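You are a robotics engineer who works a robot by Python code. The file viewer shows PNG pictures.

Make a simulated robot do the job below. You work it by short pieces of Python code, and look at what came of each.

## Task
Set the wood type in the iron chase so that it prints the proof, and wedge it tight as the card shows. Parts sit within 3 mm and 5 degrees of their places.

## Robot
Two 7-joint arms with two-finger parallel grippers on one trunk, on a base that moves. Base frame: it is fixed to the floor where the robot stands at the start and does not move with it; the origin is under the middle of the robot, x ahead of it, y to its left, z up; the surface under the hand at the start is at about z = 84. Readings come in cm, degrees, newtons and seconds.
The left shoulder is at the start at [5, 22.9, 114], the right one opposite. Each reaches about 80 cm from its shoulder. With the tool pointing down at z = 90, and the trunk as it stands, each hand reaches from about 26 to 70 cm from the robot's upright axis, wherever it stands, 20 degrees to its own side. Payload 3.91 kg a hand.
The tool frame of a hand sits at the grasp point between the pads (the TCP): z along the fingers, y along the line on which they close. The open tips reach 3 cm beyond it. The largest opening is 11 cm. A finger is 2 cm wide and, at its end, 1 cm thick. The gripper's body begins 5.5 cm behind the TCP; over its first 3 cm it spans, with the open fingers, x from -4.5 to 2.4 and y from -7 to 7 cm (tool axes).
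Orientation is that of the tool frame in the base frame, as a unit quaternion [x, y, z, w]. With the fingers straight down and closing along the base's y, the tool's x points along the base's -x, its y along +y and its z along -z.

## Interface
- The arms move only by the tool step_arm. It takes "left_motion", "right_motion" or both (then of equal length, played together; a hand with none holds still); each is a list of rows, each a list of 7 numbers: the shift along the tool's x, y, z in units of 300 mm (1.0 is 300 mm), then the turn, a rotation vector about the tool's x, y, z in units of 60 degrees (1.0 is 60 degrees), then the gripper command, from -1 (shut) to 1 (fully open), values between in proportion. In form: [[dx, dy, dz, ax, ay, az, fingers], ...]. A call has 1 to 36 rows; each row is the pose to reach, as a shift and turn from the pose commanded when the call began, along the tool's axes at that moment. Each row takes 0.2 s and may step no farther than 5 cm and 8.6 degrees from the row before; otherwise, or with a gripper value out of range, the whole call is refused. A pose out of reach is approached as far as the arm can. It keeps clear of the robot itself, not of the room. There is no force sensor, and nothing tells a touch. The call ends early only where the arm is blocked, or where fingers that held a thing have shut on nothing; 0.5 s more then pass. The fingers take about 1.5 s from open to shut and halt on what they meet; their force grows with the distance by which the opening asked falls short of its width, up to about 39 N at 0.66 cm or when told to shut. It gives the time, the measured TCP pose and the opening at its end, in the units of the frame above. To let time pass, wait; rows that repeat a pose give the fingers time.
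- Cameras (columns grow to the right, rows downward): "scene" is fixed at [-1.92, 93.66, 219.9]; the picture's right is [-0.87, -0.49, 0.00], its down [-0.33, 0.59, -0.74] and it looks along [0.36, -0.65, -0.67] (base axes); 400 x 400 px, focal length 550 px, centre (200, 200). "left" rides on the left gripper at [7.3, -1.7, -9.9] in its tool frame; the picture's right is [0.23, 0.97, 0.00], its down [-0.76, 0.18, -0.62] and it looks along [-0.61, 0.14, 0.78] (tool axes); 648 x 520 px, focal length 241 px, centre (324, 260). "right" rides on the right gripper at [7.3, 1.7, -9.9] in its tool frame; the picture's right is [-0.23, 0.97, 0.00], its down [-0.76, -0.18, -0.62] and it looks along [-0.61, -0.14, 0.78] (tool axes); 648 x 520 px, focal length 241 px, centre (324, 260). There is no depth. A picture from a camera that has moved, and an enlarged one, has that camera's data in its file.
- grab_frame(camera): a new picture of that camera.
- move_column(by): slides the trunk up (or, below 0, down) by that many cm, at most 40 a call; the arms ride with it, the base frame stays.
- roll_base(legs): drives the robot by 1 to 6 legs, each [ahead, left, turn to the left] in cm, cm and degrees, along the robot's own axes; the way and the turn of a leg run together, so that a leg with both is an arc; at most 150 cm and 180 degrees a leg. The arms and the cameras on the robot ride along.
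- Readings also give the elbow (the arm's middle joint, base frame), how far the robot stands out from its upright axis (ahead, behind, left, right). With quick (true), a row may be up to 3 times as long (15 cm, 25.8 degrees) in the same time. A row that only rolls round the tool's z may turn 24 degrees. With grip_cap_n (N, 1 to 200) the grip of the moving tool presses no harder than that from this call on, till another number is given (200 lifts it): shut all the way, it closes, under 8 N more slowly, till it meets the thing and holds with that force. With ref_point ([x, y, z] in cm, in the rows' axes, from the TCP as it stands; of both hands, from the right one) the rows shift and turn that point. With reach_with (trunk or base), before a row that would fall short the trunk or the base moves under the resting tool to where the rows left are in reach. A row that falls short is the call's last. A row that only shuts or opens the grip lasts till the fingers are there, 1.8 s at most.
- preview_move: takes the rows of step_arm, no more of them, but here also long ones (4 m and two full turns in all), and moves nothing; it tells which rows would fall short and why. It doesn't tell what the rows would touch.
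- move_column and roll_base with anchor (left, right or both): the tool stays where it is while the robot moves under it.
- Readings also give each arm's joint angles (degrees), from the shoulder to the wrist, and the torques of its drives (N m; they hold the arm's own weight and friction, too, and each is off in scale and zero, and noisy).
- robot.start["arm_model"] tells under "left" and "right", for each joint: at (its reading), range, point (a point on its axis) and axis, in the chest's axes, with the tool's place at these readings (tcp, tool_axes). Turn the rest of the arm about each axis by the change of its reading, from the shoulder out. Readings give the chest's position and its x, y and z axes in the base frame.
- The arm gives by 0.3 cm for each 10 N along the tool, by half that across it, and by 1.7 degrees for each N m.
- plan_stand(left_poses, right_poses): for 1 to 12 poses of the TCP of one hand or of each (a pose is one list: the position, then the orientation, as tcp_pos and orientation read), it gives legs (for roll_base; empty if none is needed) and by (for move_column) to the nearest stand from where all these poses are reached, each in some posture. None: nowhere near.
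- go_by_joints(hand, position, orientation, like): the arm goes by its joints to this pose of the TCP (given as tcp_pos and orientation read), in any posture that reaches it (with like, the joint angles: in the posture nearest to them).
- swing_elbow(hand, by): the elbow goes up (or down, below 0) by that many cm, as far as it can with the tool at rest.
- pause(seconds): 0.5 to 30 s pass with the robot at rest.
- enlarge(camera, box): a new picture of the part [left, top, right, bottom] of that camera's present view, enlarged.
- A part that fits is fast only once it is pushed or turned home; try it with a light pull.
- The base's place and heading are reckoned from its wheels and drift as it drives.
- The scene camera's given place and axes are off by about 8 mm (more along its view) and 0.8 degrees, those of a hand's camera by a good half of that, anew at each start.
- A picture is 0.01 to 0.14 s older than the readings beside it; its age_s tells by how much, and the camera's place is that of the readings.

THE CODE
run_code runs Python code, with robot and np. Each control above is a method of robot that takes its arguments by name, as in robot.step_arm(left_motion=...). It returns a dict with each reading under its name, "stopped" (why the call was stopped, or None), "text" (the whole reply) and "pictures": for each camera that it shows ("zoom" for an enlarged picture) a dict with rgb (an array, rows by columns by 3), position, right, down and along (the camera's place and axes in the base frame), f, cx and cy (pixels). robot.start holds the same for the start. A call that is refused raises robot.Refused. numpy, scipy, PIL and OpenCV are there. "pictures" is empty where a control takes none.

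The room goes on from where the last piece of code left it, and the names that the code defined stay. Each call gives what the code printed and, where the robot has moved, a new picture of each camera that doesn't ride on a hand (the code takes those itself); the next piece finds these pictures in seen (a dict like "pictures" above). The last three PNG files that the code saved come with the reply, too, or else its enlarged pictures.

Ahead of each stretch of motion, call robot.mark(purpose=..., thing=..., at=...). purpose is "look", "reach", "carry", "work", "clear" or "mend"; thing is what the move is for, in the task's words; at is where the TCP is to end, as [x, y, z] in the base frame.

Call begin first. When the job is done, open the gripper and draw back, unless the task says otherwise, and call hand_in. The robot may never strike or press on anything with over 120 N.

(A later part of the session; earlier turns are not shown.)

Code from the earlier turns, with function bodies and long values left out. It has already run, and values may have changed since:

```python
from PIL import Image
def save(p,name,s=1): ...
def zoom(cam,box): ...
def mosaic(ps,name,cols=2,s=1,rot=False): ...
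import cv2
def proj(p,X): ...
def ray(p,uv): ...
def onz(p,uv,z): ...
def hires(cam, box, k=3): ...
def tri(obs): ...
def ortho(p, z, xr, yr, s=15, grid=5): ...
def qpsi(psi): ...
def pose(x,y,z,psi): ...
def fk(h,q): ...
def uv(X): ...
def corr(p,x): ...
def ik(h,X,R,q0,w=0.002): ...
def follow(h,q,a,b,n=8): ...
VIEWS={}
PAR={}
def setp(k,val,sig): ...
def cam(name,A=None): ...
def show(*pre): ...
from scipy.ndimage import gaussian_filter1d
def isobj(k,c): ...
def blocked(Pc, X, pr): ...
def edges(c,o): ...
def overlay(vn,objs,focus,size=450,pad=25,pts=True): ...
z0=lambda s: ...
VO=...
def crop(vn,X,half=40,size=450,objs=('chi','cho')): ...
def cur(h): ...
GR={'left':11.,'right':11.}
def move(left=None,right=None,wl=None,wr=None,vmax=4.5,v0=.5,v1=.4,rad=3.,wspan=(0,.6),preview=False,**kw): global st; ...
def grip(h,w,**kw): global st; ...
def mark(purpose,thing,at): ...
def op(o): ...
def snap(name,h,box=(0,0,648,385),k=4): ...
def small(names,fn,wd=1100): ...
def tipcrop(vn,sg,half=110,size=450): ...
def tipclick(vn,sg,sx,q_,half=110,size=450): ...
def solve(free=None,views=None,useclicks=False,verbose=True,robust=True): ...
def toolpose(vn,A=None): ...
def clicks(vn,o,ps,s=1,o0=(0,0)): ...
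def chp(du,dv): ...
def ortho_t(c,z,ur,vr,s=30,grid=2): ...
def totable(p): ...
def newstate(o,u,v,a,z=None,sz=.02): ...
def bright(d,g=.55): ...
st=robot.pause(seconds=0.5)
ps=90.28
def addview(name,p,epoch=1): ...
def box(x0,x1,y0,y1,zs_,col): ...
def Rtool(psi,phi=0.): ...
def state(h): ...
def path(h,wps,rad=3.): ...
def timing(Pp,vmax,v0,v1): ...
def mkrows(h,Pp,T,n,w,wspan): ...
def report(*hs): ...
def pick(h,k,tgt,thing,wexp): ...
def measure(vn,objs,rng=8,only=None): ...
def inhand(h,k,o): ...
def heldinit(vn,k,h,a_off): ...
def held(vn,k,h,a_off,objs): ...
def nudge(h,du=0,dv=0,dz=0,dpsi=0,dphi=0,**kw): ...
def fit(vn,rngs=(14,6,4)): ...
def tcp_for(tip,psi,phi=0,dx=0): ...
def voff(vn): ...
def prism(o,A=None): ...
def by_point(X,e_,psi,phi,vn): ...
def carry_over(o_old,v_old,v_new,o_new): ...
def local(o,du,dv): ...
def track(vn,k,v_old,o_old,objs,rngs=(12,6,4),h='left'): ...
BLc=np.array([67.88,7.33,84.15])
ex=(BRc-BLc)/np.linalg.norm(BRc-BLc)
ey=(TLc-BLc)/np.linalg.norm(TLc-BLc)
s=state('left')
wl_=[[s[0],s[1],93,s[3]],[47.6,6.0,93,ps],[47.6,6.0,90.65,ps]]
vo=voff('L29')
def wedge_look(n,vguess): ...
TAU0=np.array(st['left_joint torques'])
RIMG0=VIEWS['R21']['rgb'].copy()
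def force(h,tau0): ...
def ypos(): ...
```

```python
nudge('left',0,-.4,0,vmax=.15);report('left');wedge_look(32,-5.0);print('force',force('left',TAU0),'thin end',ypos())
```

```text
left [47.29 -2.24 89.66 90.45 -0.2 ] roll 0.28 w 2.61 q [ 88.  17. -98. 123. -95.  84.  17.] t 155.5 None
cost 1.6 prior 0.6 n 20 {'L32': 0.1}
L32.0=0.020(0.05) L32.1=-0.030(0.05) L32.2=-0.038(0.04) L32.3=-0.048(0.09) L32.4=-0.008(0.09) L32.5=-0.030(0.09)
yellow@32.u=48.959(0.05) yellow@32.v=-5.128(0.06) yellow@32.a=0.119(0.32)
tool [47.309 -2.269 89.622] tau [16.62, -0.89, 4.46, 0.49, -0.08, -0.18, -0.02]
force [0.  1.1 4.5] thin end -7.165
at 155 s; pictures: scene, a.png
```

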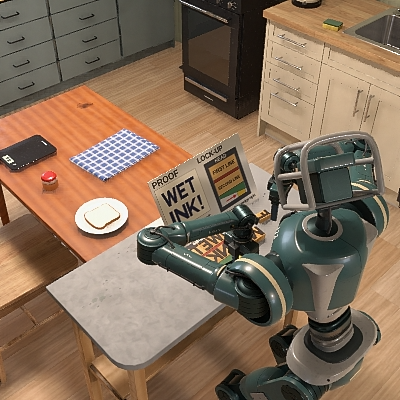

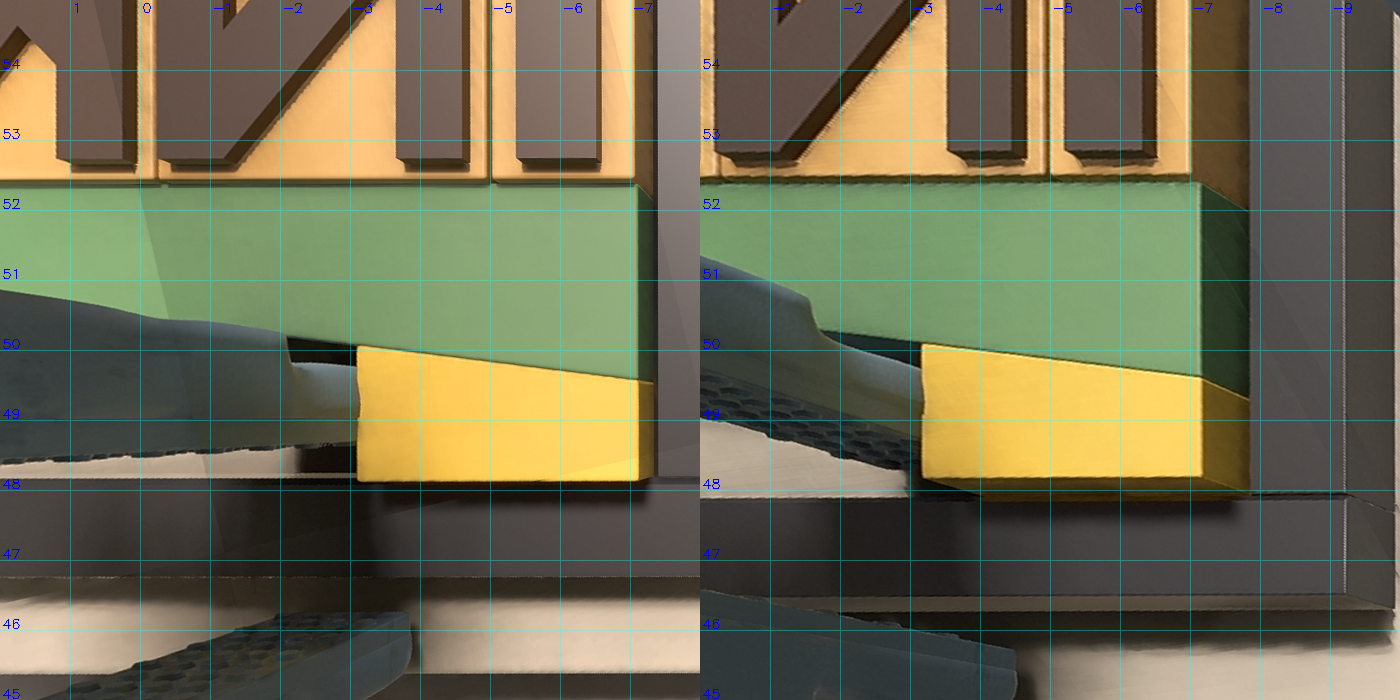

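```python
RIMG1=VIEWS['R21']['rgb'].copy()
def shift(imA,imB,z,ur,vr,vn='R21'):
    c=cam(vn);out=[]
    for im_ in(imA,imB):
        c['rgb']=im_;g=cv2.GaussianBlur(ortho(c,z,ur,vr,60,0).astype(np.float32).mean(2),(0,0),1.2);out.append(g)
    try: cc,M=cv2.findTransformECC(out[0],out[1],np.eye(2,3,dtype=np.float32),cv2.MOTION_TRANSLATION,(3,100,1e-6))
    except Exception as e_: return None
    return (round(float(-M[1,2]/60),4),round(float(-M[0,2]/60),4),round(cc,3))
REG={'chase NR corner':(87.3,(46,47.6),(-9.5,-7.8)),'green FR corner':(88.05,(51.2,52.6),(-7.5,-6.5)),'I foot':(88.3,(52.5,53.6),(-7,-5.4)),'N':(88.3,(53,56.5),(-4.8,-1.5)),'I head/red':(88.1,(56.6,58.2),(-7.3,-5.4)),'W foot':(88.3,(58.5,59.5),(-5.5,-2))}
for k,a in REG.items(): print(k,shift(RIMG0,RIMG1,*a))
c=cam('L32');pc=proj(c,np.array([48.6,-6.4,87.6]))/4;print(pc)
za=zoom('left',[pc[0]-54,max(0,pc[1]-43),pc[0]+54,max(0,pc[1]-43)+86.7])
pc=proj(cam('R21'),np.array([48.6,-5.5,87.6]))/4;zb=zoom('right',[pc[0]-40,pc[1]-32,pc[0]+40,pc[1]+32])
mosaic([bright(za,.7),bright(zb,.7)],'a.png',2,1.3)
Image.fromarray(bright(ortho_t(cam('L32'),88.2,(45,67),(-10,8),50,0),.8)['rgb']).save('b.png')
```

```text
chase NR corner (-0.001, -0.0005, 0.998)
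green FR corner (-0.0016, -0.0035, 0.999)
I foot (-0.003, -0.0018, 0.996)
N (-0.0039, -0.0009, 0.996)
I head/red (-0.0008, -0.0036, 0.999)
W foot (-0.0001, -0.0017, 0.994)
[314.245 165.101]
at 155 s; pictures: a.png, b.png
```

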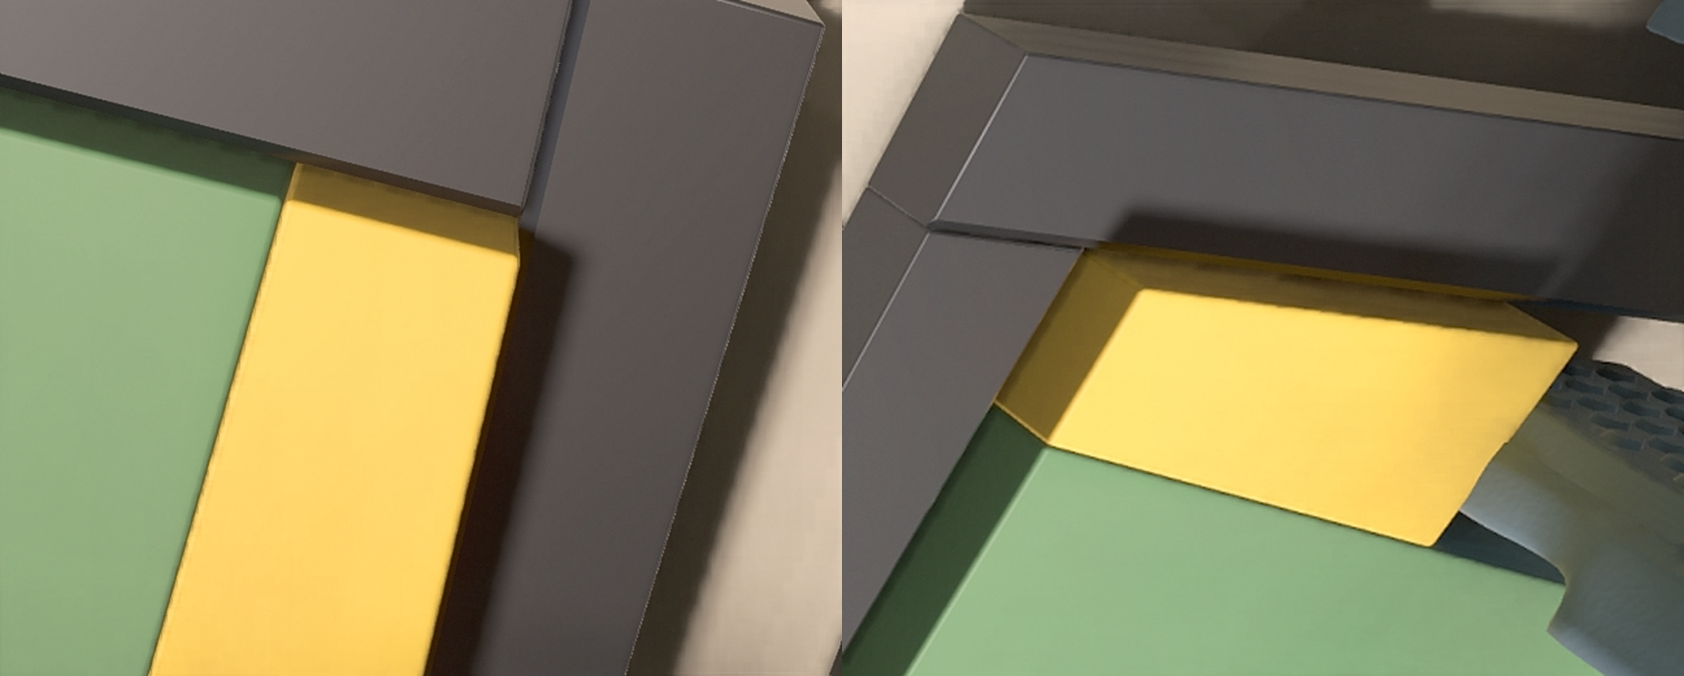

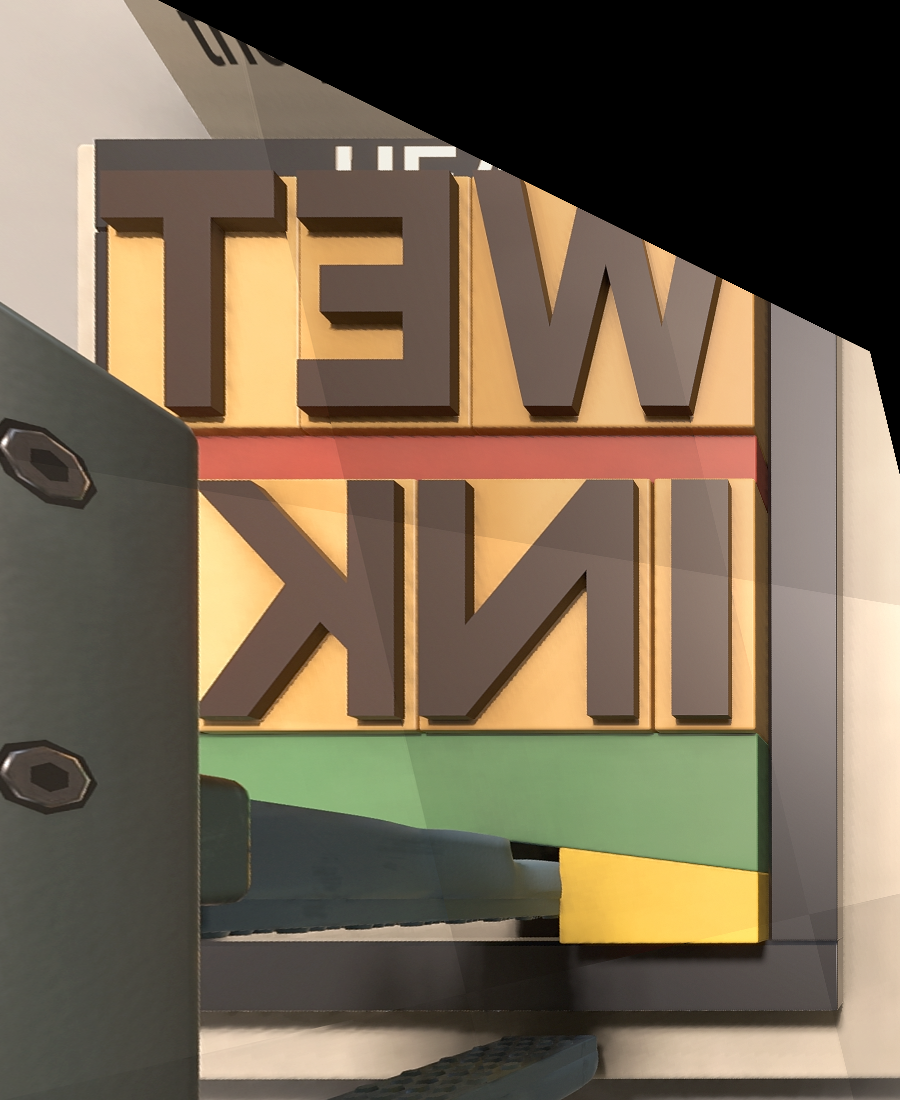

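```python
def prof(vn,z,ur,vr,axis='u',thr=1.2,rgb=None):
    c=cam(vn)
    if rgb is not None: c['rgb']=rgb
    im_=ortho(c,z,ur,vr,200,0).astype(float).mean(1 if axis=='u' else 0);g=np.linalg.norm(gaussian_filter1d(im_,2,axis=0,order=1),axis=1)
    top=(ur if axis=='u' else vr)[1]
    return [(round(top-(i+.5+.5*(g[i-1]-g[i+1])/(g[i-1]-2*g[i]+g[i+1]))/200,3).item(),int(round(g[i]))) for i in range(1,len(g)-1) if g[i]>thr and g[i]>=g[i-1] and g[i]>g[i+1]]
for vn in('L30','L31','L32'):
    print(vn,cam(vn)['position'])
    print('  type/green',prof(vn,88.06,(52,52.7),(-4.05,-3.95)),' green/yellow',prof(vn,88.06,(49.6,50.3),(-4.02,-3.98)))
    print('  yellow near',prof(vn,88.06,(47.9,48.5),(-4.2,-3.8)))
    print('  wall top (87.2)',prof(vn,87.2,(47.8,48.35),(-1.5,-1.1)),' wall foot (86.2)',prof(vn,86.2,(47.8,48.35),(-1.5,-1.1)),' outer',prof(vn,87.3,(46.4,46.9),(-1.5,-1.1)))
    print('  v green',prof(vn,88.06,(50,50.4),(-7.6,-6.8),'v'),'v yellow',prof(vn,88.06,(48.9,49.3),(-7.6,-5.5),'v'),'wall 87.2',prof(vn,87.2,(50,50.4),(-7.5,-7.0),'v'))
Image.fromarray(np.hstack([bright(ortho_t(cam(vn),87.25,(47.4,50.6),(vv-1.2,vv+1.8),200,0),.5)['rgb'] for vn,vv in(('L30',-1.5),('L31',-2.4),('L32',-2.7))])).save('a.png')
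```

```text
L30 [48.576 -8.934 99.842]
  type/green [(52.58, 5), (52.52, 30), (52.487, 6), (52.443, 26), (52.369, 3), (52.339, 8), (52.303, 13)]  green/yellow [(49.99, 13), (49.959, 37), (49.917, 2)]
  yellow near [(48.291, 38), (48.188, 17), (48.151, 15), (48.054, 2), (47.944, 2)]
  wall top (87.2) [(48.269, 10), (48.206, 8), (48.156, 14), (48.116, 13), (48.013, 2)]  wall foot (86.2) [(48.237, 30), (48.124, 15), (48.081, 14)]  outer [(46.635, 3), (46.609, 2)]
  v green [(-7.19, 20), (-7.317, 5), (-7.393, 22)] v yellow [(-5.909, 32), (-6.082, 2), (-6.117, 2), (-6.179, 2), (-6.231, 1), (-6.317, 2), (-7.314, 4), (-7.396, 17)] wall 87.2 [(-7.064, 19), (-7.199, 4), (-7.281, 21)]
L31 [ 48.915  -9.847 100.056]
  type/green [(52.689, 7), (52.609, 2), (52.572, 3), (52.531, 3), (52.481, 30), (52.441, 5), (52.402, 27), (52.33, 3), (52.307, 3), (52.271, 17)]  green/yellow [(49.943, 13), (49.911, 34), (49.872, 4)]
  yellow near [(48.124, 32), (48.012, 2)]
  wall top (87.2) [(48.112, 10), (48.046, 23), (47.941, 3)]  wall foot (86.2) [(48.055, 16), (47.981, 16), (47.867, 3)]  outer [(46.555, 3)]
  v green [(-7.213, 20), (-7.397, 3), (-7.468, 21)] v yellow [(-6.809, 32), (-6.989, 3), (-7.045, 3), (-7.214, 1), (-7.396, 7), (-7.473, 13)] wall 87.2 [(-7.025, 19), (-7.222, 3), (-7.298, 20)]
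L32 [ 49.09 -10.23  99.99]
  type/green [(52.601, 2), (52.532, 21), (52.488, 6), (52.442, 21), (52.378, 2), (52.323, 11), (52.269, 2)]  green/yellow [(49.984, 12), (49.951, 32), (49.912, 5)]
  yellow near [(48.127, 31), (48.072, 2)]
  wall top (87.2) [(48.176, 5), (48.103, 33), (47.996, 3)]  wall foot (86.2) [(48.11, 17), (48.075, 1), (48.027, 17), (47.914, 3)]  outer [(46.621, 6), (46.592, 4)]
  v green [(-7.118, 20), (-7.334, 2), (-7.404, 18)] v yellow [(-7.127, 33), (-7.282, 2), (-7.341, 7), (-7.406, 14)] wall 87.2 [(-7.126, 2), (-7.201, 18)]
at 155 s; pictures: a.png
```

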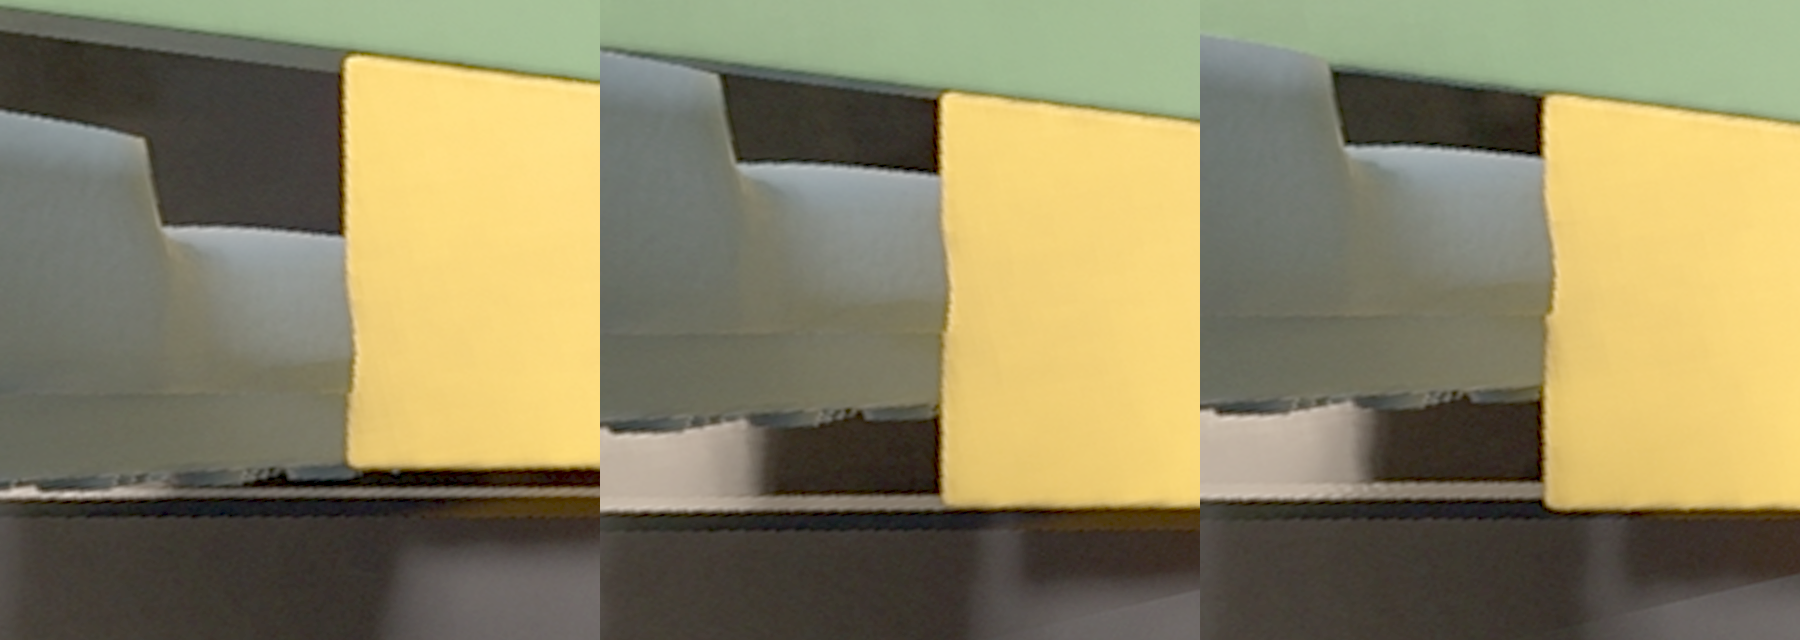

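```python
def cardview(vn,x0,x1,y0,y1,sc):
    c=cam(vn);xx,yy=np.meshgrid(x0+(np.arange(int((x1-x0)*sc))+.5)/sc,y1-(np.arange(int((y1-y0)*sc))+.5)/sc)
    uv_=(proj(c,BLc+xx[...,None]*ex+yy[...,None]*ey)-.5).astype(np.float32)
    return dict(rgb=cv2.remap(c['rgb'],uv_[...,0],uv_[...,1],cv2.INTER_CUBIC))
mosaic([cardview(v,32,38.5,4,10,130) for v in('R2','R1')],'a.png',2)
```

```text
at 155 s; pictures: a.png
```

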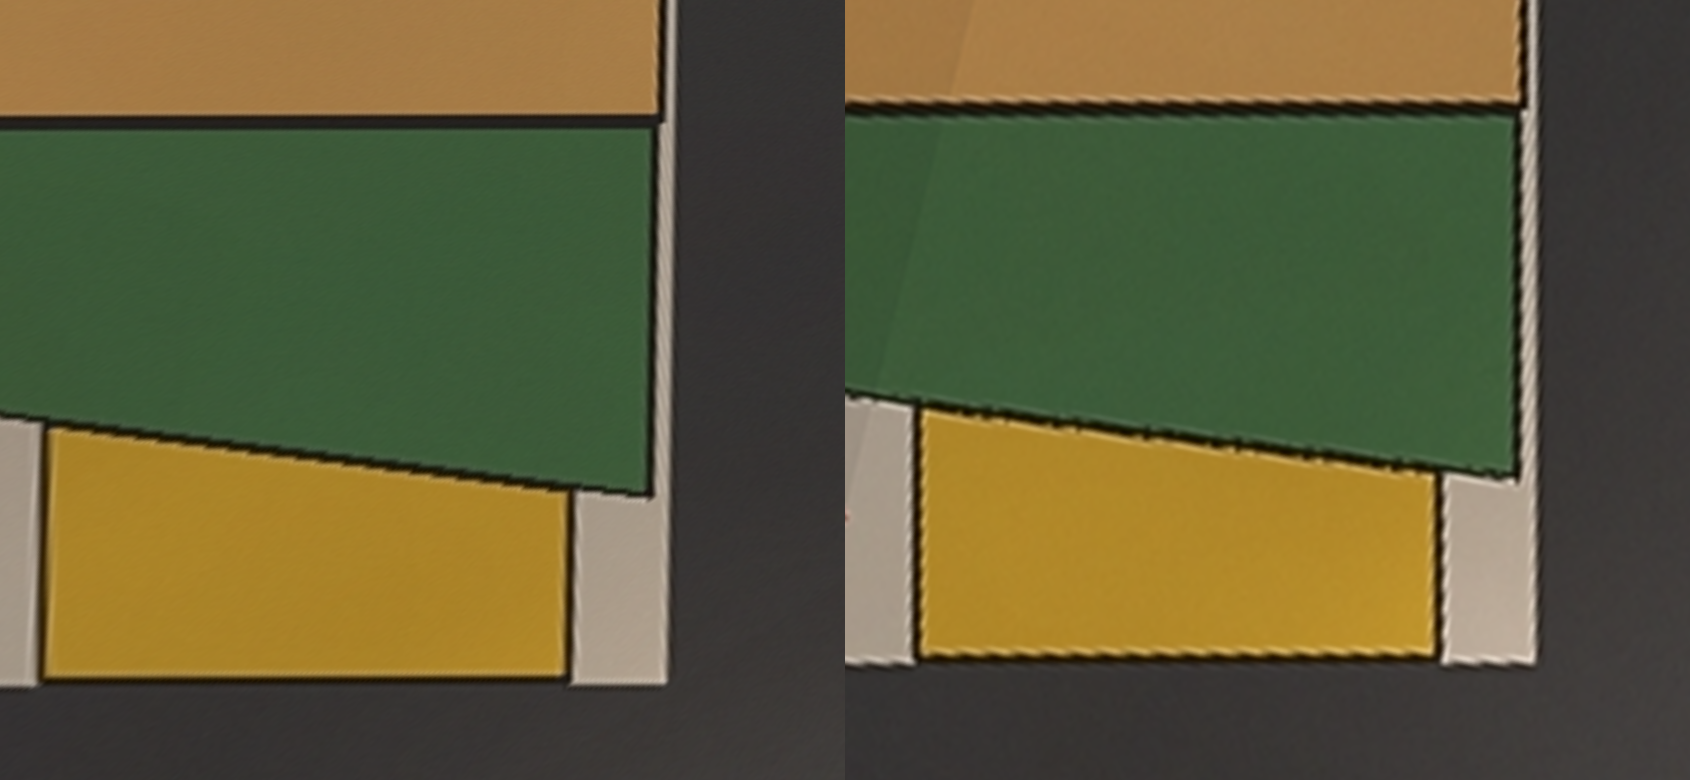

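```python
def rquick():
    # refresh only the part of the still right camera's view that holds the wedges
    q=hires('right',[400,100,560,228],4);img=VIEWS['R21']['rgb'].copy();img[400:912,1600:2240]=q['rgb'];VIEWS['R21']['rgb']=img
print(proj(cam('R21'),np.array([[46,-9.5,87.3],[48,0,88],[53,-7.5,88],[53,0,88]]))/4)
def wedges():
    def best(l): return max(l,key=lambda a:a[1])[0] if l else None
    return dict(thin=best(prof('R21',88.06,(48.6,49.3),(-7.4,-3.6),'v')),near=best(prof('R21',88.06,(48.05,48.7),(-4.6,-4.2))),green=best(prof('R21',88.06,(50.6,51.8),(-7.4,-6.6),'v')))
print(wedges())
mark('work','yellow wedge',[47.25,-2.4,89.65]);nudge('left',-.05,-.4,0,vmax=.15);report('left')
VIEWS['R21']['rgb']=hires('right',[0,0,648,385],4)['rgb'];print('force',force('left',TAU0),wedges(),st['left_joint torques'])
for k,a in REG.items(): print(k,shift(RIMG1,VIEWS['R21']['rgb'],*a))
mosaic([bright(ortho_t(cam('R21'),88.05,(46,54),(-9,-1),60,1),.8)],'a.png',1)
```

```text
[[491.789 152.6  ]
 [582.097 191.81 ]
 [475.559 229.617]
 [543.972 237.534]]
{'thin': -7.179, 'near': 48.178, 'green': -7.155}
left [47.26 -2.28 89.66 90.62 -0.55] roll 0.16 w 2.61 q [ 89.  16. -98. 122. -95.  84.  17.] t 156.2 None
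force [ 0.8 -4.8  2.5] {'thin': -7.227, 'near': 48.168, 'green': -7.196} [16.24, -2.34, 5.43, -0.15, -0.38, -1.14, -0.25]
chase NR corner (-0.007, -0.035, 0.978)
green FR corner (-0.0028, -0.0414, 0.995)
I foot (-0.0061, -0.0425, 0.986)
N (-0.0031, -0.0389, 0.998)
I head/red (-0.0186, -0.0389, 0.995)
W foot (-0.0022, -0.039, 0.992)
at 156 s; pictures: scene, a.png
```

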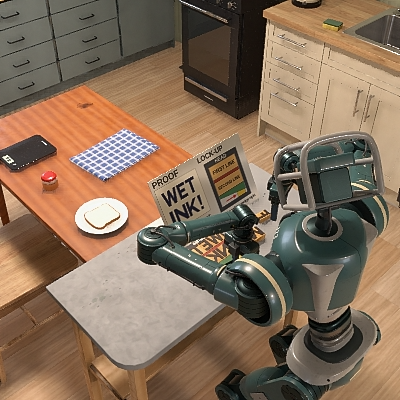

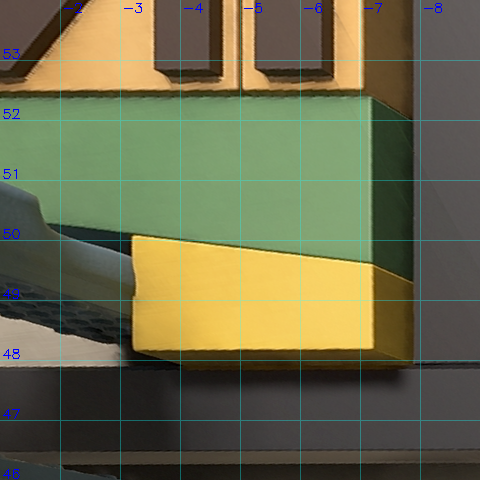

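```python
REG['M (table)']=(86.2,(52.8,57),(-20,-15.8));REG['yellow']=(88.05,(48.3,49.9),(-7.5,-6.5))
print(shift(RIMG1,VIEWS['R21']['rgb'],*REG['M (table)']))
nudge('left',0,-.6,0,vmax=.2);report('left')
VIEWS['R21']['rgb']=hires('right',[0,0,648,385],4)['rgb'];print('force',force('left',TAU0),wedges(),st['left_joint torques'])
for k,a in REG.items(): print(k,shift(RIMG1,VIEWS['R21']['rgb'],*a))
mosaic([bright(ortho_t(cam('R21'),88.05,(46,54),(-9,-1),60,1),.8)],'a.png',1)
```

```text
(-0.0077, -0.0405, 0.985)
left [47.3  -2.4  89.74 91.02 -1.22] roll -0.48 w 2.62 q [ 89.  16. -98. 122. -95.  85.  18.] t 157.2 None
force [  0.7 -19.   -3.6] {'thin': -7.355, 'near': 48.155, 'green': -7.301} [14.8, -6.51, 6.97, -0.91, -1.27, -3.47, -0.53]
chase NR corner (-0.0069, -0.143, 0.979)
green FR corner (-0.0087, -0.1472, 0.995)
I foot (-0.0045, -0.1479, 0.98)
N (0.0062, -0.1429, 0.993)
I head/red (-0.0779, -0.1446, 0.956)
W foot (-0.0044, -0.1394, 0.972)
M (table) (-0.0225, -0.1473, 0.992)
yellow (-0.0226, -0.1749, 0.99)
at 157 s; pictures: scene, a.png
```

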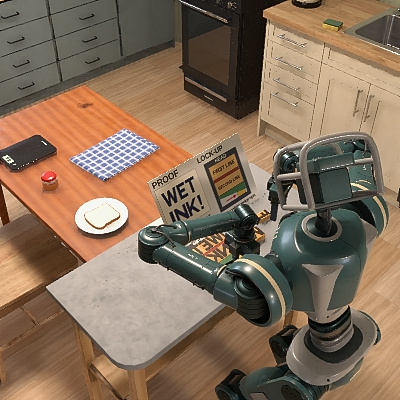

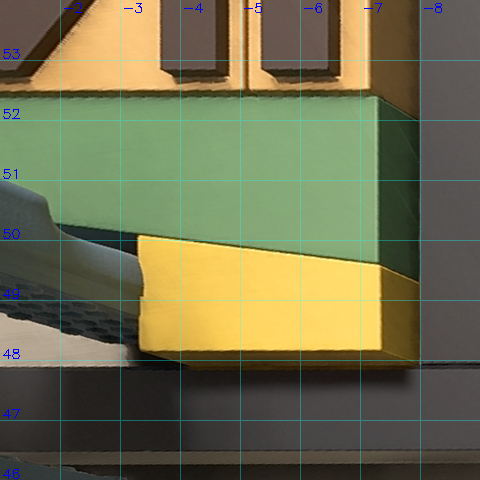

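```python
s=state('left');mark('clear','yellow wedge',[50,18,99])
move(left=[s+[0,1.5,0,0,0],s+[0,1.7,6.5,0,0],[50,19,99,-20,0]],rad=1.5,v0=.3)
mark('reach','yellow wedge',[48.4,-5.15,90.5])
move(right=[[48.4,-5.15,96,.24],[48.4,-5.15,91.6,.24]],wr=5.2,rad=3);report()
snap('R22','right');newstate('yellow@40',48.96,-5.18,.2);newstate('green@4',51.38,-.8,.2);VO['R22']=['cho','chi','yellow@40','green@4'];fit('R22');show('R22','yellow@40','green@4');print(toolpose('R22')[0])
snap('L33','left');VO['L33']=['cho','chi'];fit('L33');show('L33')
mosaic([bright(overlay('R22',VO['R22'],['yellow@40'],700,300,False),.75),bright(overlay('L33',[],['cho'],700,0,False),.75)],'a.png',2)
```

```text
left [ 50.2   18.31  98.46 -20.73  -0.42] roll -1.19 w 2.61 q [  93.   64.  -83.  135.  -82.   95. -128.] t 164.1 None
right [48.31 -5.2  91.46  0.21 -0.13] roll -0.1 w 5.23 q [ 80.  20. -87. 123. -98.  95. -78.] t 164.1 None
cost 6.8 prior 0.4 n 87 {'R22': 0.25}
R22.0=-0.032(0.02) R22.1=0.017(0.03) R22.2=0.011(0.02) R22.3=0.050(0.08) R22.4=0.021(0.08) R22.5=0.025(0.08)
yellow@40.u=49.103(0.02) yellow@40.v=-5.205(0.01) yellow@40.a=0.132(0.45)
green@4.u=51.472(0.01) green@4.v=-0.832(0.01) green@4.a=0.207(0.16)
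[48.275 -5.182 91.471]
cost 0.1 prior 2.1 n 13 {'L33': 0.18}
L33.0=0.085(0.04) L33.1=0.033(0.05) L33.2=-0.019(0.05) L33.3=0.074(0.07) L33.4=-0.071(0.09) L33.5=0.089(0.09)
at 164 s; pictures: scene, a.png
```

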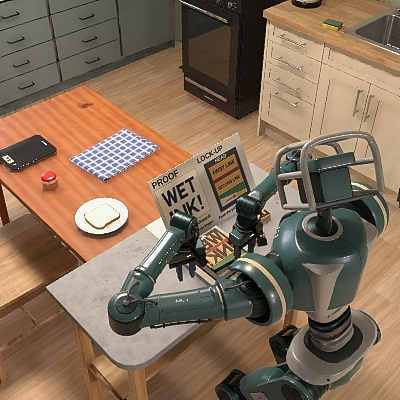

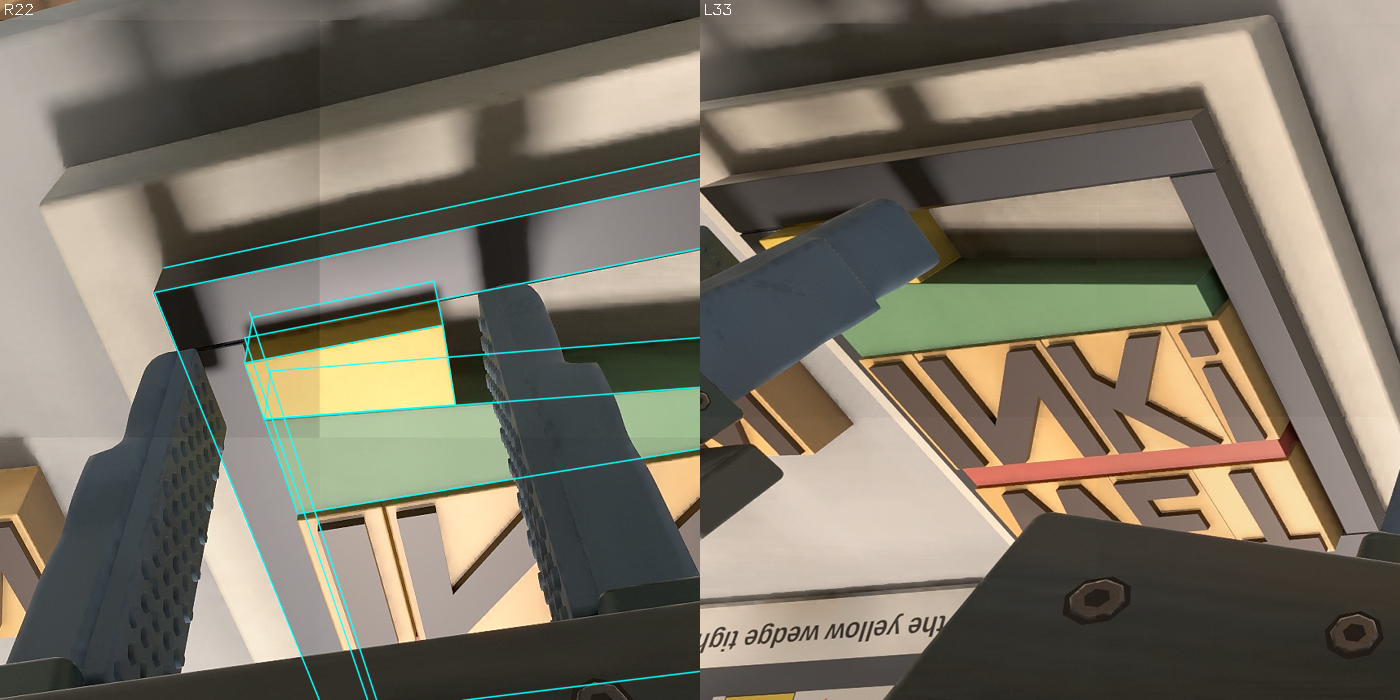

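```python
NV=[23]
def rlook(img=True,half=4.5):
    vn=f'R{NV[0]}';NV[0]+=1;snap(vn,'right',box=(162,0,642,256));VO[vn]=['cho','chi'];fit(vn,(12,6,4))
    tp=toolpose(vn)[0];big=lambda l:[a for a in l if a[1]>=6]
    print(vn,'tool',tp,'w',st['right_width'],'F',force('right',TAUR))
    print('  yellow v',big(prof(vn,88.06,(48.5,48.9),(-7.6,0),'v')),' I|N',big(prof(vn,88.24,(53,54),(-5.32,-5.05),'v')),' green end',big(prof(vn,88.06,(51.4,52.1),(-7.5,-6.6),'v')))
    return bright(ortho_t(cam(vn),88.06,(46,54),(-9,1),60,1),.8)
mark('work','yellow wedge',[48.3,-4.3,90.5])
s=state('right');move(right=[s+[0,0,-1.0,0,0],s+[0,.35,-1.0,0,0]],vmax=.4,v0=.25,v1=.15,rad=.2)
TAUR=np.array(st['right_joint torques']);a=rlook()
nudge('right',0,.5,0,vmax=.15);b=rlook()
mosaic([a,b],'a.png',2)
```

```text
cost 3.5 prior 1.0 n 16 {'R23': 0.18}
R23 tool [48.267 -4.962 90.415] w 5.23 F [0. 0. 0.]
  yellow v [(-2.308, 11), (-3.19, 35), (-7.156, 16), (-7.369, 20)]  I|N []  green end []
cost 3.4 prior 0.4 n 13 {'R24': 0.81}
R24 tool [48.289 -4.221 90.358] w 5.23 F [0.1 0.  0.4]
  yellow v [(-1.767, 12), (-2.912, 13), (-2.97, 37), (-6.933, 21)]  I|N []  green end []
at 167 s; pictures: scene, a.png
```

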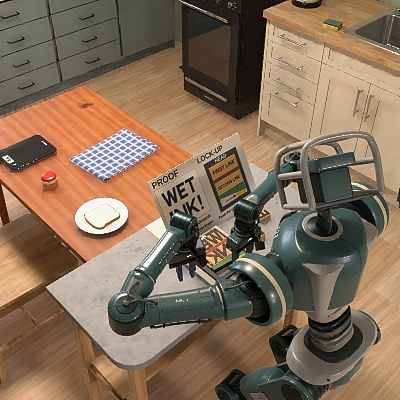

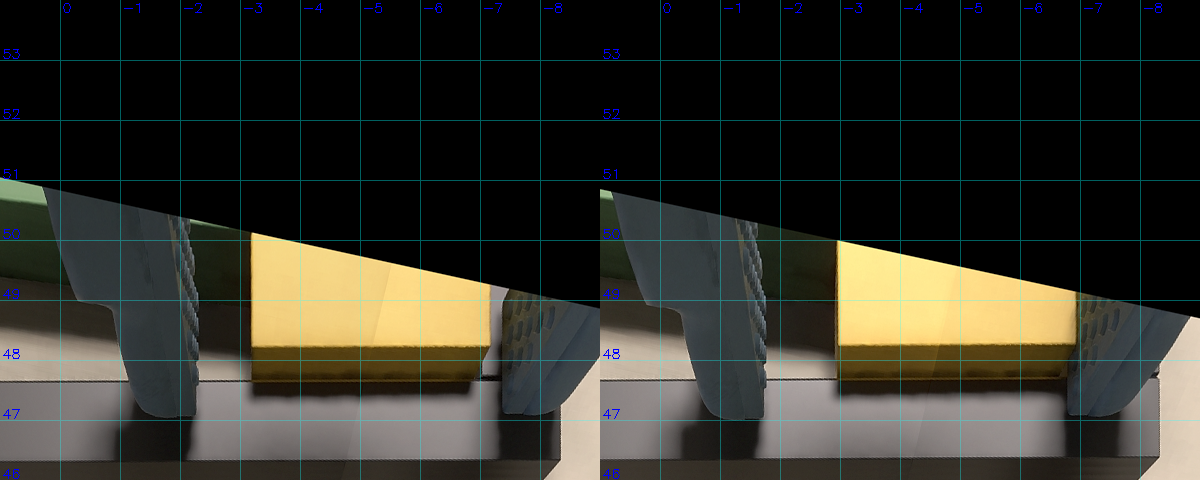

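```python
def rlook():
    vn=f'R{NV[0]}';NV[0]+=1;snap(vn,'right');VO[vn]=['cho','chi'];fit(vn,(12,6,4))
    tp=toolpose(vn)[0];big=lambda l:[a for a in l if a[1]>=6]
    print(vn,'tool',tp,'w',st['right_width'],'F',force('right',TAUR))
    print('  yellow v',big(prof(vn,88.06,(48.5,48.9),(-7.6,1),'v')),' I|N',big(prof(vn,88.24,(53,54),(-5.35,-5.02),'v')),' green end',big(prof(vn,88.06,(51.4,52.1),(-7.5,-6.6),'v')))
    return bright(ortho_t(cam(vn),88.06,(46,54),(-9,1),50,1),.8)
mark('mend','yellow wedge',[48.3,-4.7,90.4])
s=state('right');move(right=[s+[0,2.6,.05,0,0]],vmax=.7,v0=.3,v1=.2);a=rlook()
s=state('right');move(right=[[s[0],-4.6,s[2],s[3],0]],vmax=.4,v0=.3,v1=.12);b=rlook()
mosaic([a,b],'a.png',2)
```

```text
cost 4.8 prior 0.1 n 21 {'R25': 0.21}
R25 tool [48.219 -1.79  90.432] w 5.23 F [-0.2  0.7 -0.4]
  yellow v [(0.939, 9), (-0.221, 10), (-0.269, 35), (-4.243, 25), (-6.724, 9), (-6.87, 24)]  I|N [(-5.115, 33), (-5.203, 21), (-5.224, 20)]  green end []
cost 1.9 prior 1.6 n 24 {'R26': 0.07}
R26 tool [48.15  -4.679 90.437] w 5.23 F [-0.6 -0.3 -0.4]
  yellow v [(-1.92, 7), (-1.954, 25), (-5.938, 49), (-7.013, 38), (-7.053, 33)]  I|N [(-5.054, 11), (-5.093, 35), (-5.178, 31)]  green end [(-7.138, 13), (-7.169, 8)]
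at 170 s; pictures: scene, a.png
```

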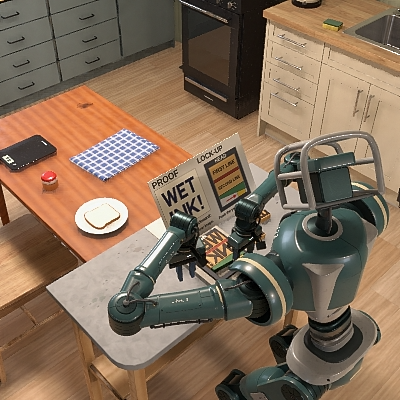

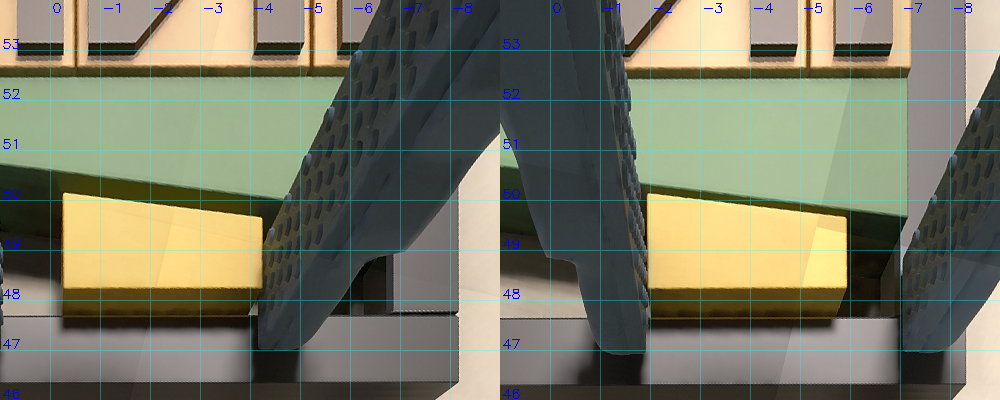

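```python
mark('work','yellow wedge',[48.2,-5.3,90.4])
nudge('right',0,-.35,0,vmax=.1);a=rlook()
nudge('right',0,-.28,0,vmax=.1);b=rlook()
mosaic([a,b],'a.png',2)
```

```text
cost 4.9 prior 2.4 n 25 {'R27': 0.37}
R27 tool [48.048 -4.902 90.299] w 5.22 F [ 0.1 -0.5 -2.4]
  yellow v [(-2.317, 7), (-2.346, 27), (-6.33, 48), (-7.063, 39), (-7.382, 22)]  I|N [(-5.075, 13), (-5.111, 31), (-5.197, 29)]  green end [(-7.161, 15), (-7.192, 10)]
cost 6.6 prior 3.5 n 28 {'R28': 0.24}
R28 tool [48.114 -5.003 90.429] w 5.23 F [ 0.7 -0.6  0.1]
  yellow v [(-2.554, 7), (-2.583, 26), (-6.56, 44), (-7.064, 37)]  I|N [(-5.07, 12), (-5.107, 31), (-5.193, 30)]  green end [(-7.151, 14), (-7.182, 11)]
at 172 s; pictures: scene, a.png
```

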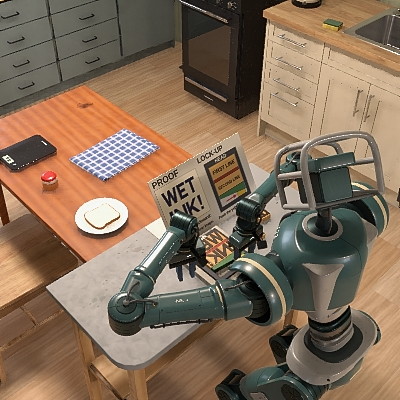

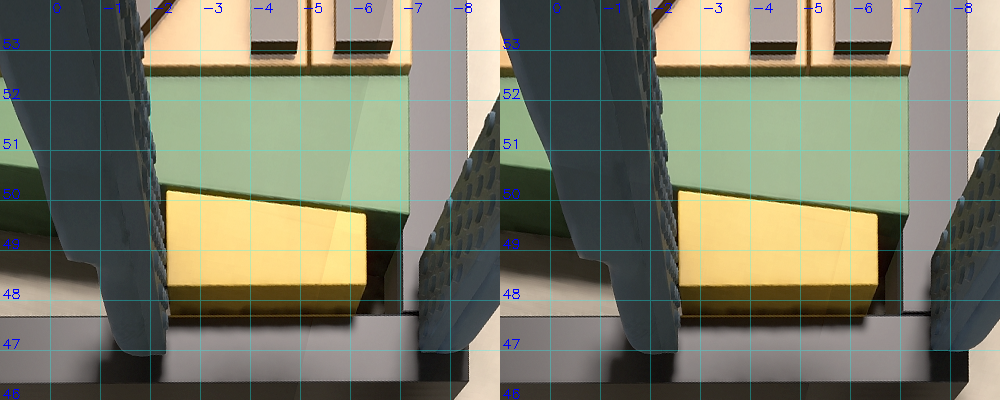

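```python
nudge('right',0,-.1,0,vmax=.06);a=rlook()
mosaic([a],'a.png',1)
```

```text
cost 5.0 prior 0.7 n 30 {'R29': 0.11}
R29 tool [48.223 -5.257 90.366] w 5.22 F [-0.3  0.8 -1.3]
  yellow v [(-2.539, 6), (-2.712, 8), (-2.743, 33), (-6.727, 48), (-7.067, 42)]  I|N [(-5.064, 12), (-5.1, 30), (-5.186, 32)]  green end [(-7.143, 14), (-7.175, 12)]
at 173 s; pictures: scene, a.png
```

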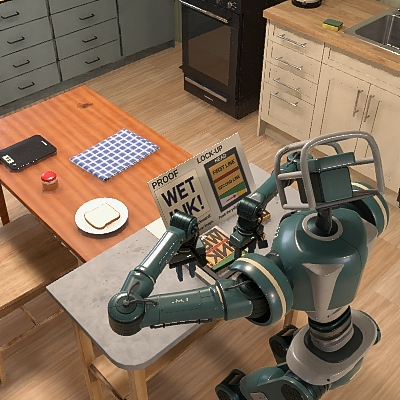

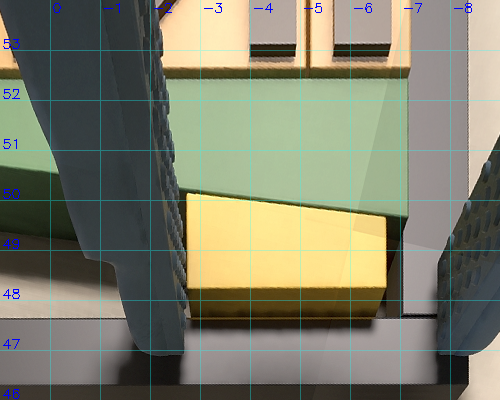

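```python
def force(h,tau0,pt=(0,2.6,2.7)):
    q=np.array(st[h+'_joint angles']);p,R,_=fk(h,q);tip=lambda p,R:p+R@pt
    J=np.array([(tip(*fk(h,q+np.eye(7)[i]*.1)[:2])-tip(p,R))/100/np.radians(.1) for i in range(7)])
    return np.linalg.lstsq(J,np.array(st[h+'_joint torques'])-tau0,rcond=None)[0].round(1)
def shiftrows(h,d,n,w=None,**kw):
    global st
    e_=Rtool(.24).T@np.array(d,float)/30;g=2*(GR[h] if w is None else w)/11-1
    st=robot.step_arm(**{h+'_motion':[[*map(float,e_*k/n),0,0,0,float(g)] for k in range(1,n+1)]},**kw)
    if w is not None: GR[h]=w
    if st['stopped']: print(st['stopped'])
mark('work','yellow wedge',[48.2,-5.8,90.4])
shiftrows('right',[0,-1.6,0],6);report('right');F=force('right',TAUR);print(F);PUSH=1.6
if not st['stopped'] and -32<F[1]<-10:
    shiftrows('right',[0,-1.1,0],4);PUSH+=1.1;report('right')
a=rlook();mosaic([a],'a.png',1)
```

```text
right [48.25 -6.13 90.65  0.46 -0.42] roll 1.8 w 5.47 q [  79.   24.  -87.  126. -100.   93.  -79.] t 174.7 None
[ -0.7 -18.9  -2.5]
right [48.19 -6.56 91.05  0.81 -0.56] roll 4.02 w 5.69 q [  79.   26.  -86.  128. -100.   91.  -80.] t 175.9 None
cost 5.6 prior 3.3 n 34 {'R30': 0.72}
R30 tool [48.085 -6.481 91.073] w 5.69 F [  0.5 -37.6  -7.6]
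  yellow v [(-3.397, 7), (-3.43, 9), (-7.429, 14)]  I|N [(-5.107, 29), (-5.187, 26)]  green end [(-7.164, 20), (-7.198, 27)]
at 176 s; pictures: scene, a.png
```

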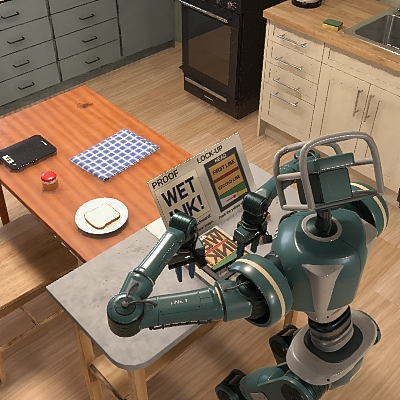

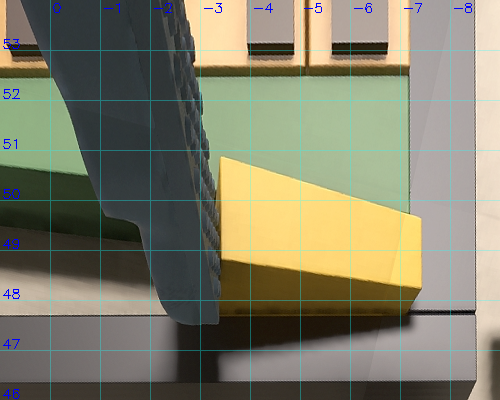

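```python
mark('mend','yellow wedge',[48.2,-5.1,90.4])
shiftrows('right',[0,PUSH+.15,0],8);report('right')
a=rlook();z_=zoom('left',[0,140,162,270])
mosaic([a,z_],'a.png',2)
```

```text
right [48.16 -5.12 90.5   0.09 -0.19] roll 0.26 w 5.23 q [  79.   20.  -88.  124. -100.   94.  -78.] t 177.8 None
cost 2.9 prior 2.5 n 25 {'R31': 0.25}
R31 tool [48.075 -5.159 90.598] w 5.23 F [ 0.3  0.4 -0.9]
  yellow v [(-2.493, 11), (-3.177, 36), (-7.153, 15), (-7.581, 22)]  I|N [(-5.049, 13), (-5.084, 29), (-5.169, 30)]  green end [(-7.125, 14), (-7.157, 11)]
at 178 s; pictures: scene, a.png
```

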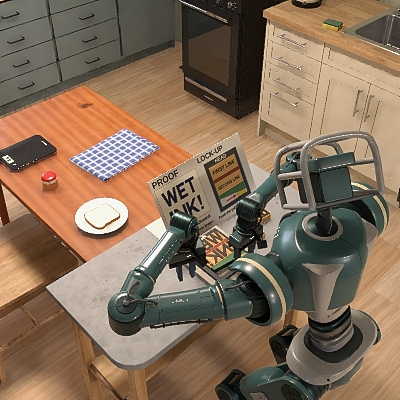

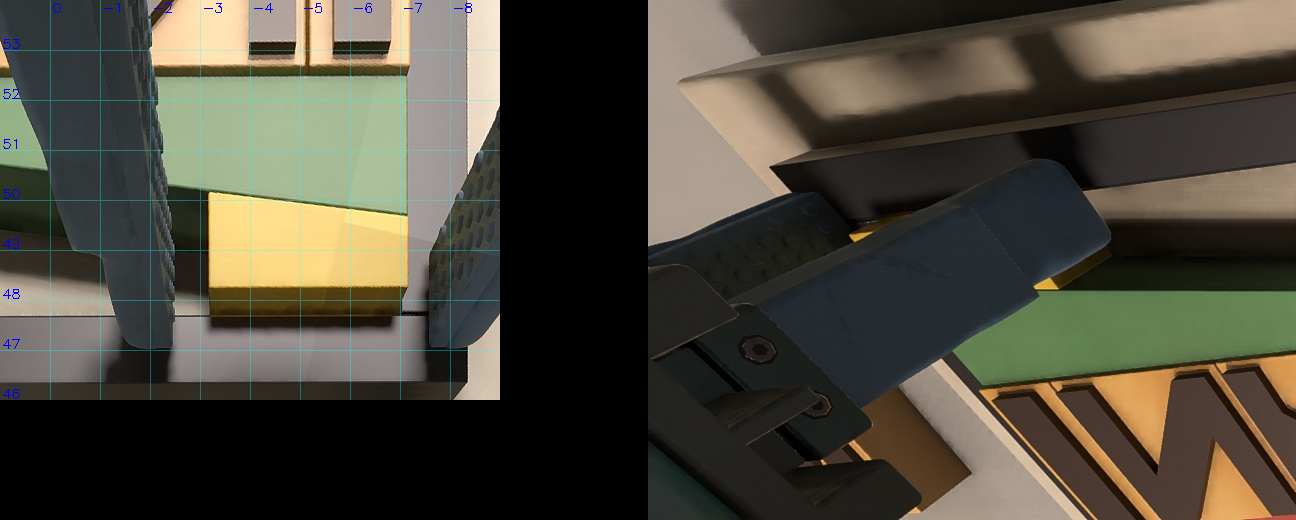

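```python
def tip_by_cam(vn,pt):
    v=VIEWS[vn];A=dict(PAR)
    for i in range(6): A[f'{vn}.{i}']=0
    c0,c1=cam(vn,A),cam(vn);R0=np.array([c0['right'],c0['down'],c0['along']]);R1=np.array([c1['right'],c1['down'],c1['along']]);p,R=v['tool']
    return (p+R@pt-c0['position'])@R0.T@R1+c1['position']
for vn,sg,e_ in(('R24',-1,-6.945),('R25',-1,-4.255),('R26',1,-1.945),('R27',1,-2.337),('R28',1,-2.572),('R29',1,-2.734)):
    print(vn,(tip_by_cam(vn,[0,sg*2.615,2.7])[1]-e_).round(3))
cen=tip_by_cam('R31',[0,0,2.7]);print(cen)
mark('mend','yellow wedge',[48.3,-4.6,90.4])
nudge('right',.2,-4.58-cen[1],-.12,vmax=.2);grip('right',0,grip_cap_n=25);report('right')
a=rlook();mosaic([a],'a.png',1)
```

```text
R24 0.11
R25 -0.137
R26 -0.146
R27 0.075
R28 0.21
R29 0.126
[48.09  -5.148 87.901]
right [48.4  -4.55 90.24  0.09 -0.19] roll 0.26 w 3.89 q [  79.   19.  -88.  122. -100.   94.  -78.] t 180.0 None
cost 2.9 prior 0.6 n 21 {'R32': 0.35}
R32 tool [48.435 -4.559 90.189] w 3.89 F [-0.   0.2 -0.5]
  yellow v [(-1.221, 7), (-2.517, 43), (-6.441, 19)]  I|N [(-5.068, 13), (-5.104, 31), (-5.188, 29)]  green end [(-7.147, 14), (-7.178, 9)]
at 180 s; pictures: scene, a.png
```

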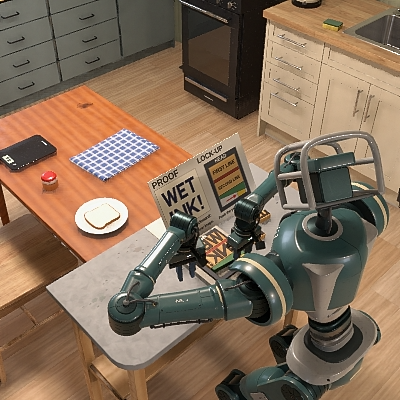

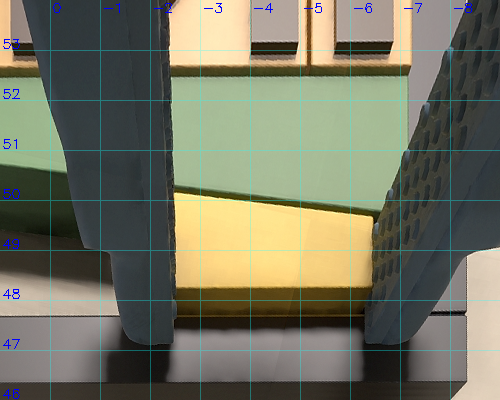

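```python
mark('work','yellow wedge',[48.4,-4.68,90.25])
shiftrows('right',[0,-.13,0],2)
mark('clear','yellow wedge',[48.4,-4.68,90.25]);grip('right',5.2)
a=rlook();mosaic([a],'a.png',1)
```

```text
cost 4.4 prior 0.2 n 24 {'R33': 0.11}
R33 tool [48.519 -4.674 90.362] w 5.19 F [ 0.2 -0.3 -0.1]
  yellow v [(-2.081, 11), (-2.659, 35), (-6.648, 42), (-7.036, 13), (-7.086, 14)]  I|N [(-5.064, 13), (-5.099, 30), (-5.183, 28)]  green end [(-7.141, 13), (-7.172, 9)]
at 181 s; pictures: scene, a.png
```

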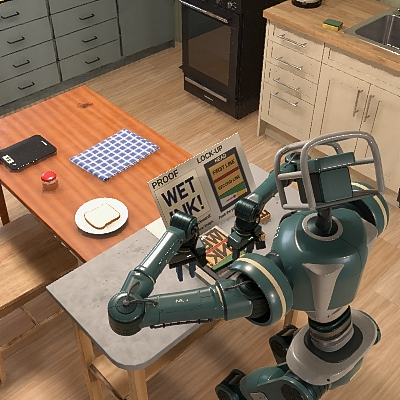

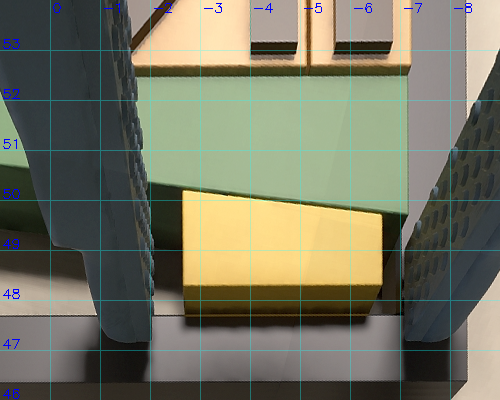

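```python
for vn in('L1','R0','R1','R2'):
    im_=cardview(vn,23.5,38.5,5.2,5.5,200)['rgb'].astype(float).mean(0);lum=gaussian_filter1d(im_[:,0],2);g=gaussian_filter1d(im_[:,0],3,order=1)
    X_=23.5+(np.arange(len(g))+.5)/200;seg=lambda a,b:(X_>a)&(X_<b)
    pk=lambda arr,a,b:X_[seg(a,b)][np.argmax(arr[seg(a,b)])]
    wl,wr,y0,y1=pk(g,24,25),pk(-g,37.0 if vn=='R2' else 37.1,38),pk(-lum,32,33),pk(-lum,36,37.0)
    print(vn,'walls',round(wl,3),round(wr,3),'width',round(wr-wl,3),'yellow',round(y0,3),round(y1,3),'centre to right wall',round(wr-(y0+y1)/2,3),'off middle',round((y0+y1-wl-wr)/2,3))
mosaic([cardview('R2',23.5,38.5,4,10,60)],'a.png',1)
```

```text
L1 walls 24.432 37.478 width 13.045 yellow 32.707 36.722 centre to right wall 2.763 off middle 3.76
R0 walls 24.342 37.368 width 13.025 yellow 32.602 36.612 centre to right wall 2.76 off middle 3.753
R1 walls 24.452 37.318 width 12.865 yellow 32.548 36.568 centre to right wall 2.76 off middle 3.673
R2 walls 24.002 37.138 width 13.135 yellow 32.322 36.382 centre to right wall 2.785 off middle 3.782
at 181 s; pictures: a.png
```

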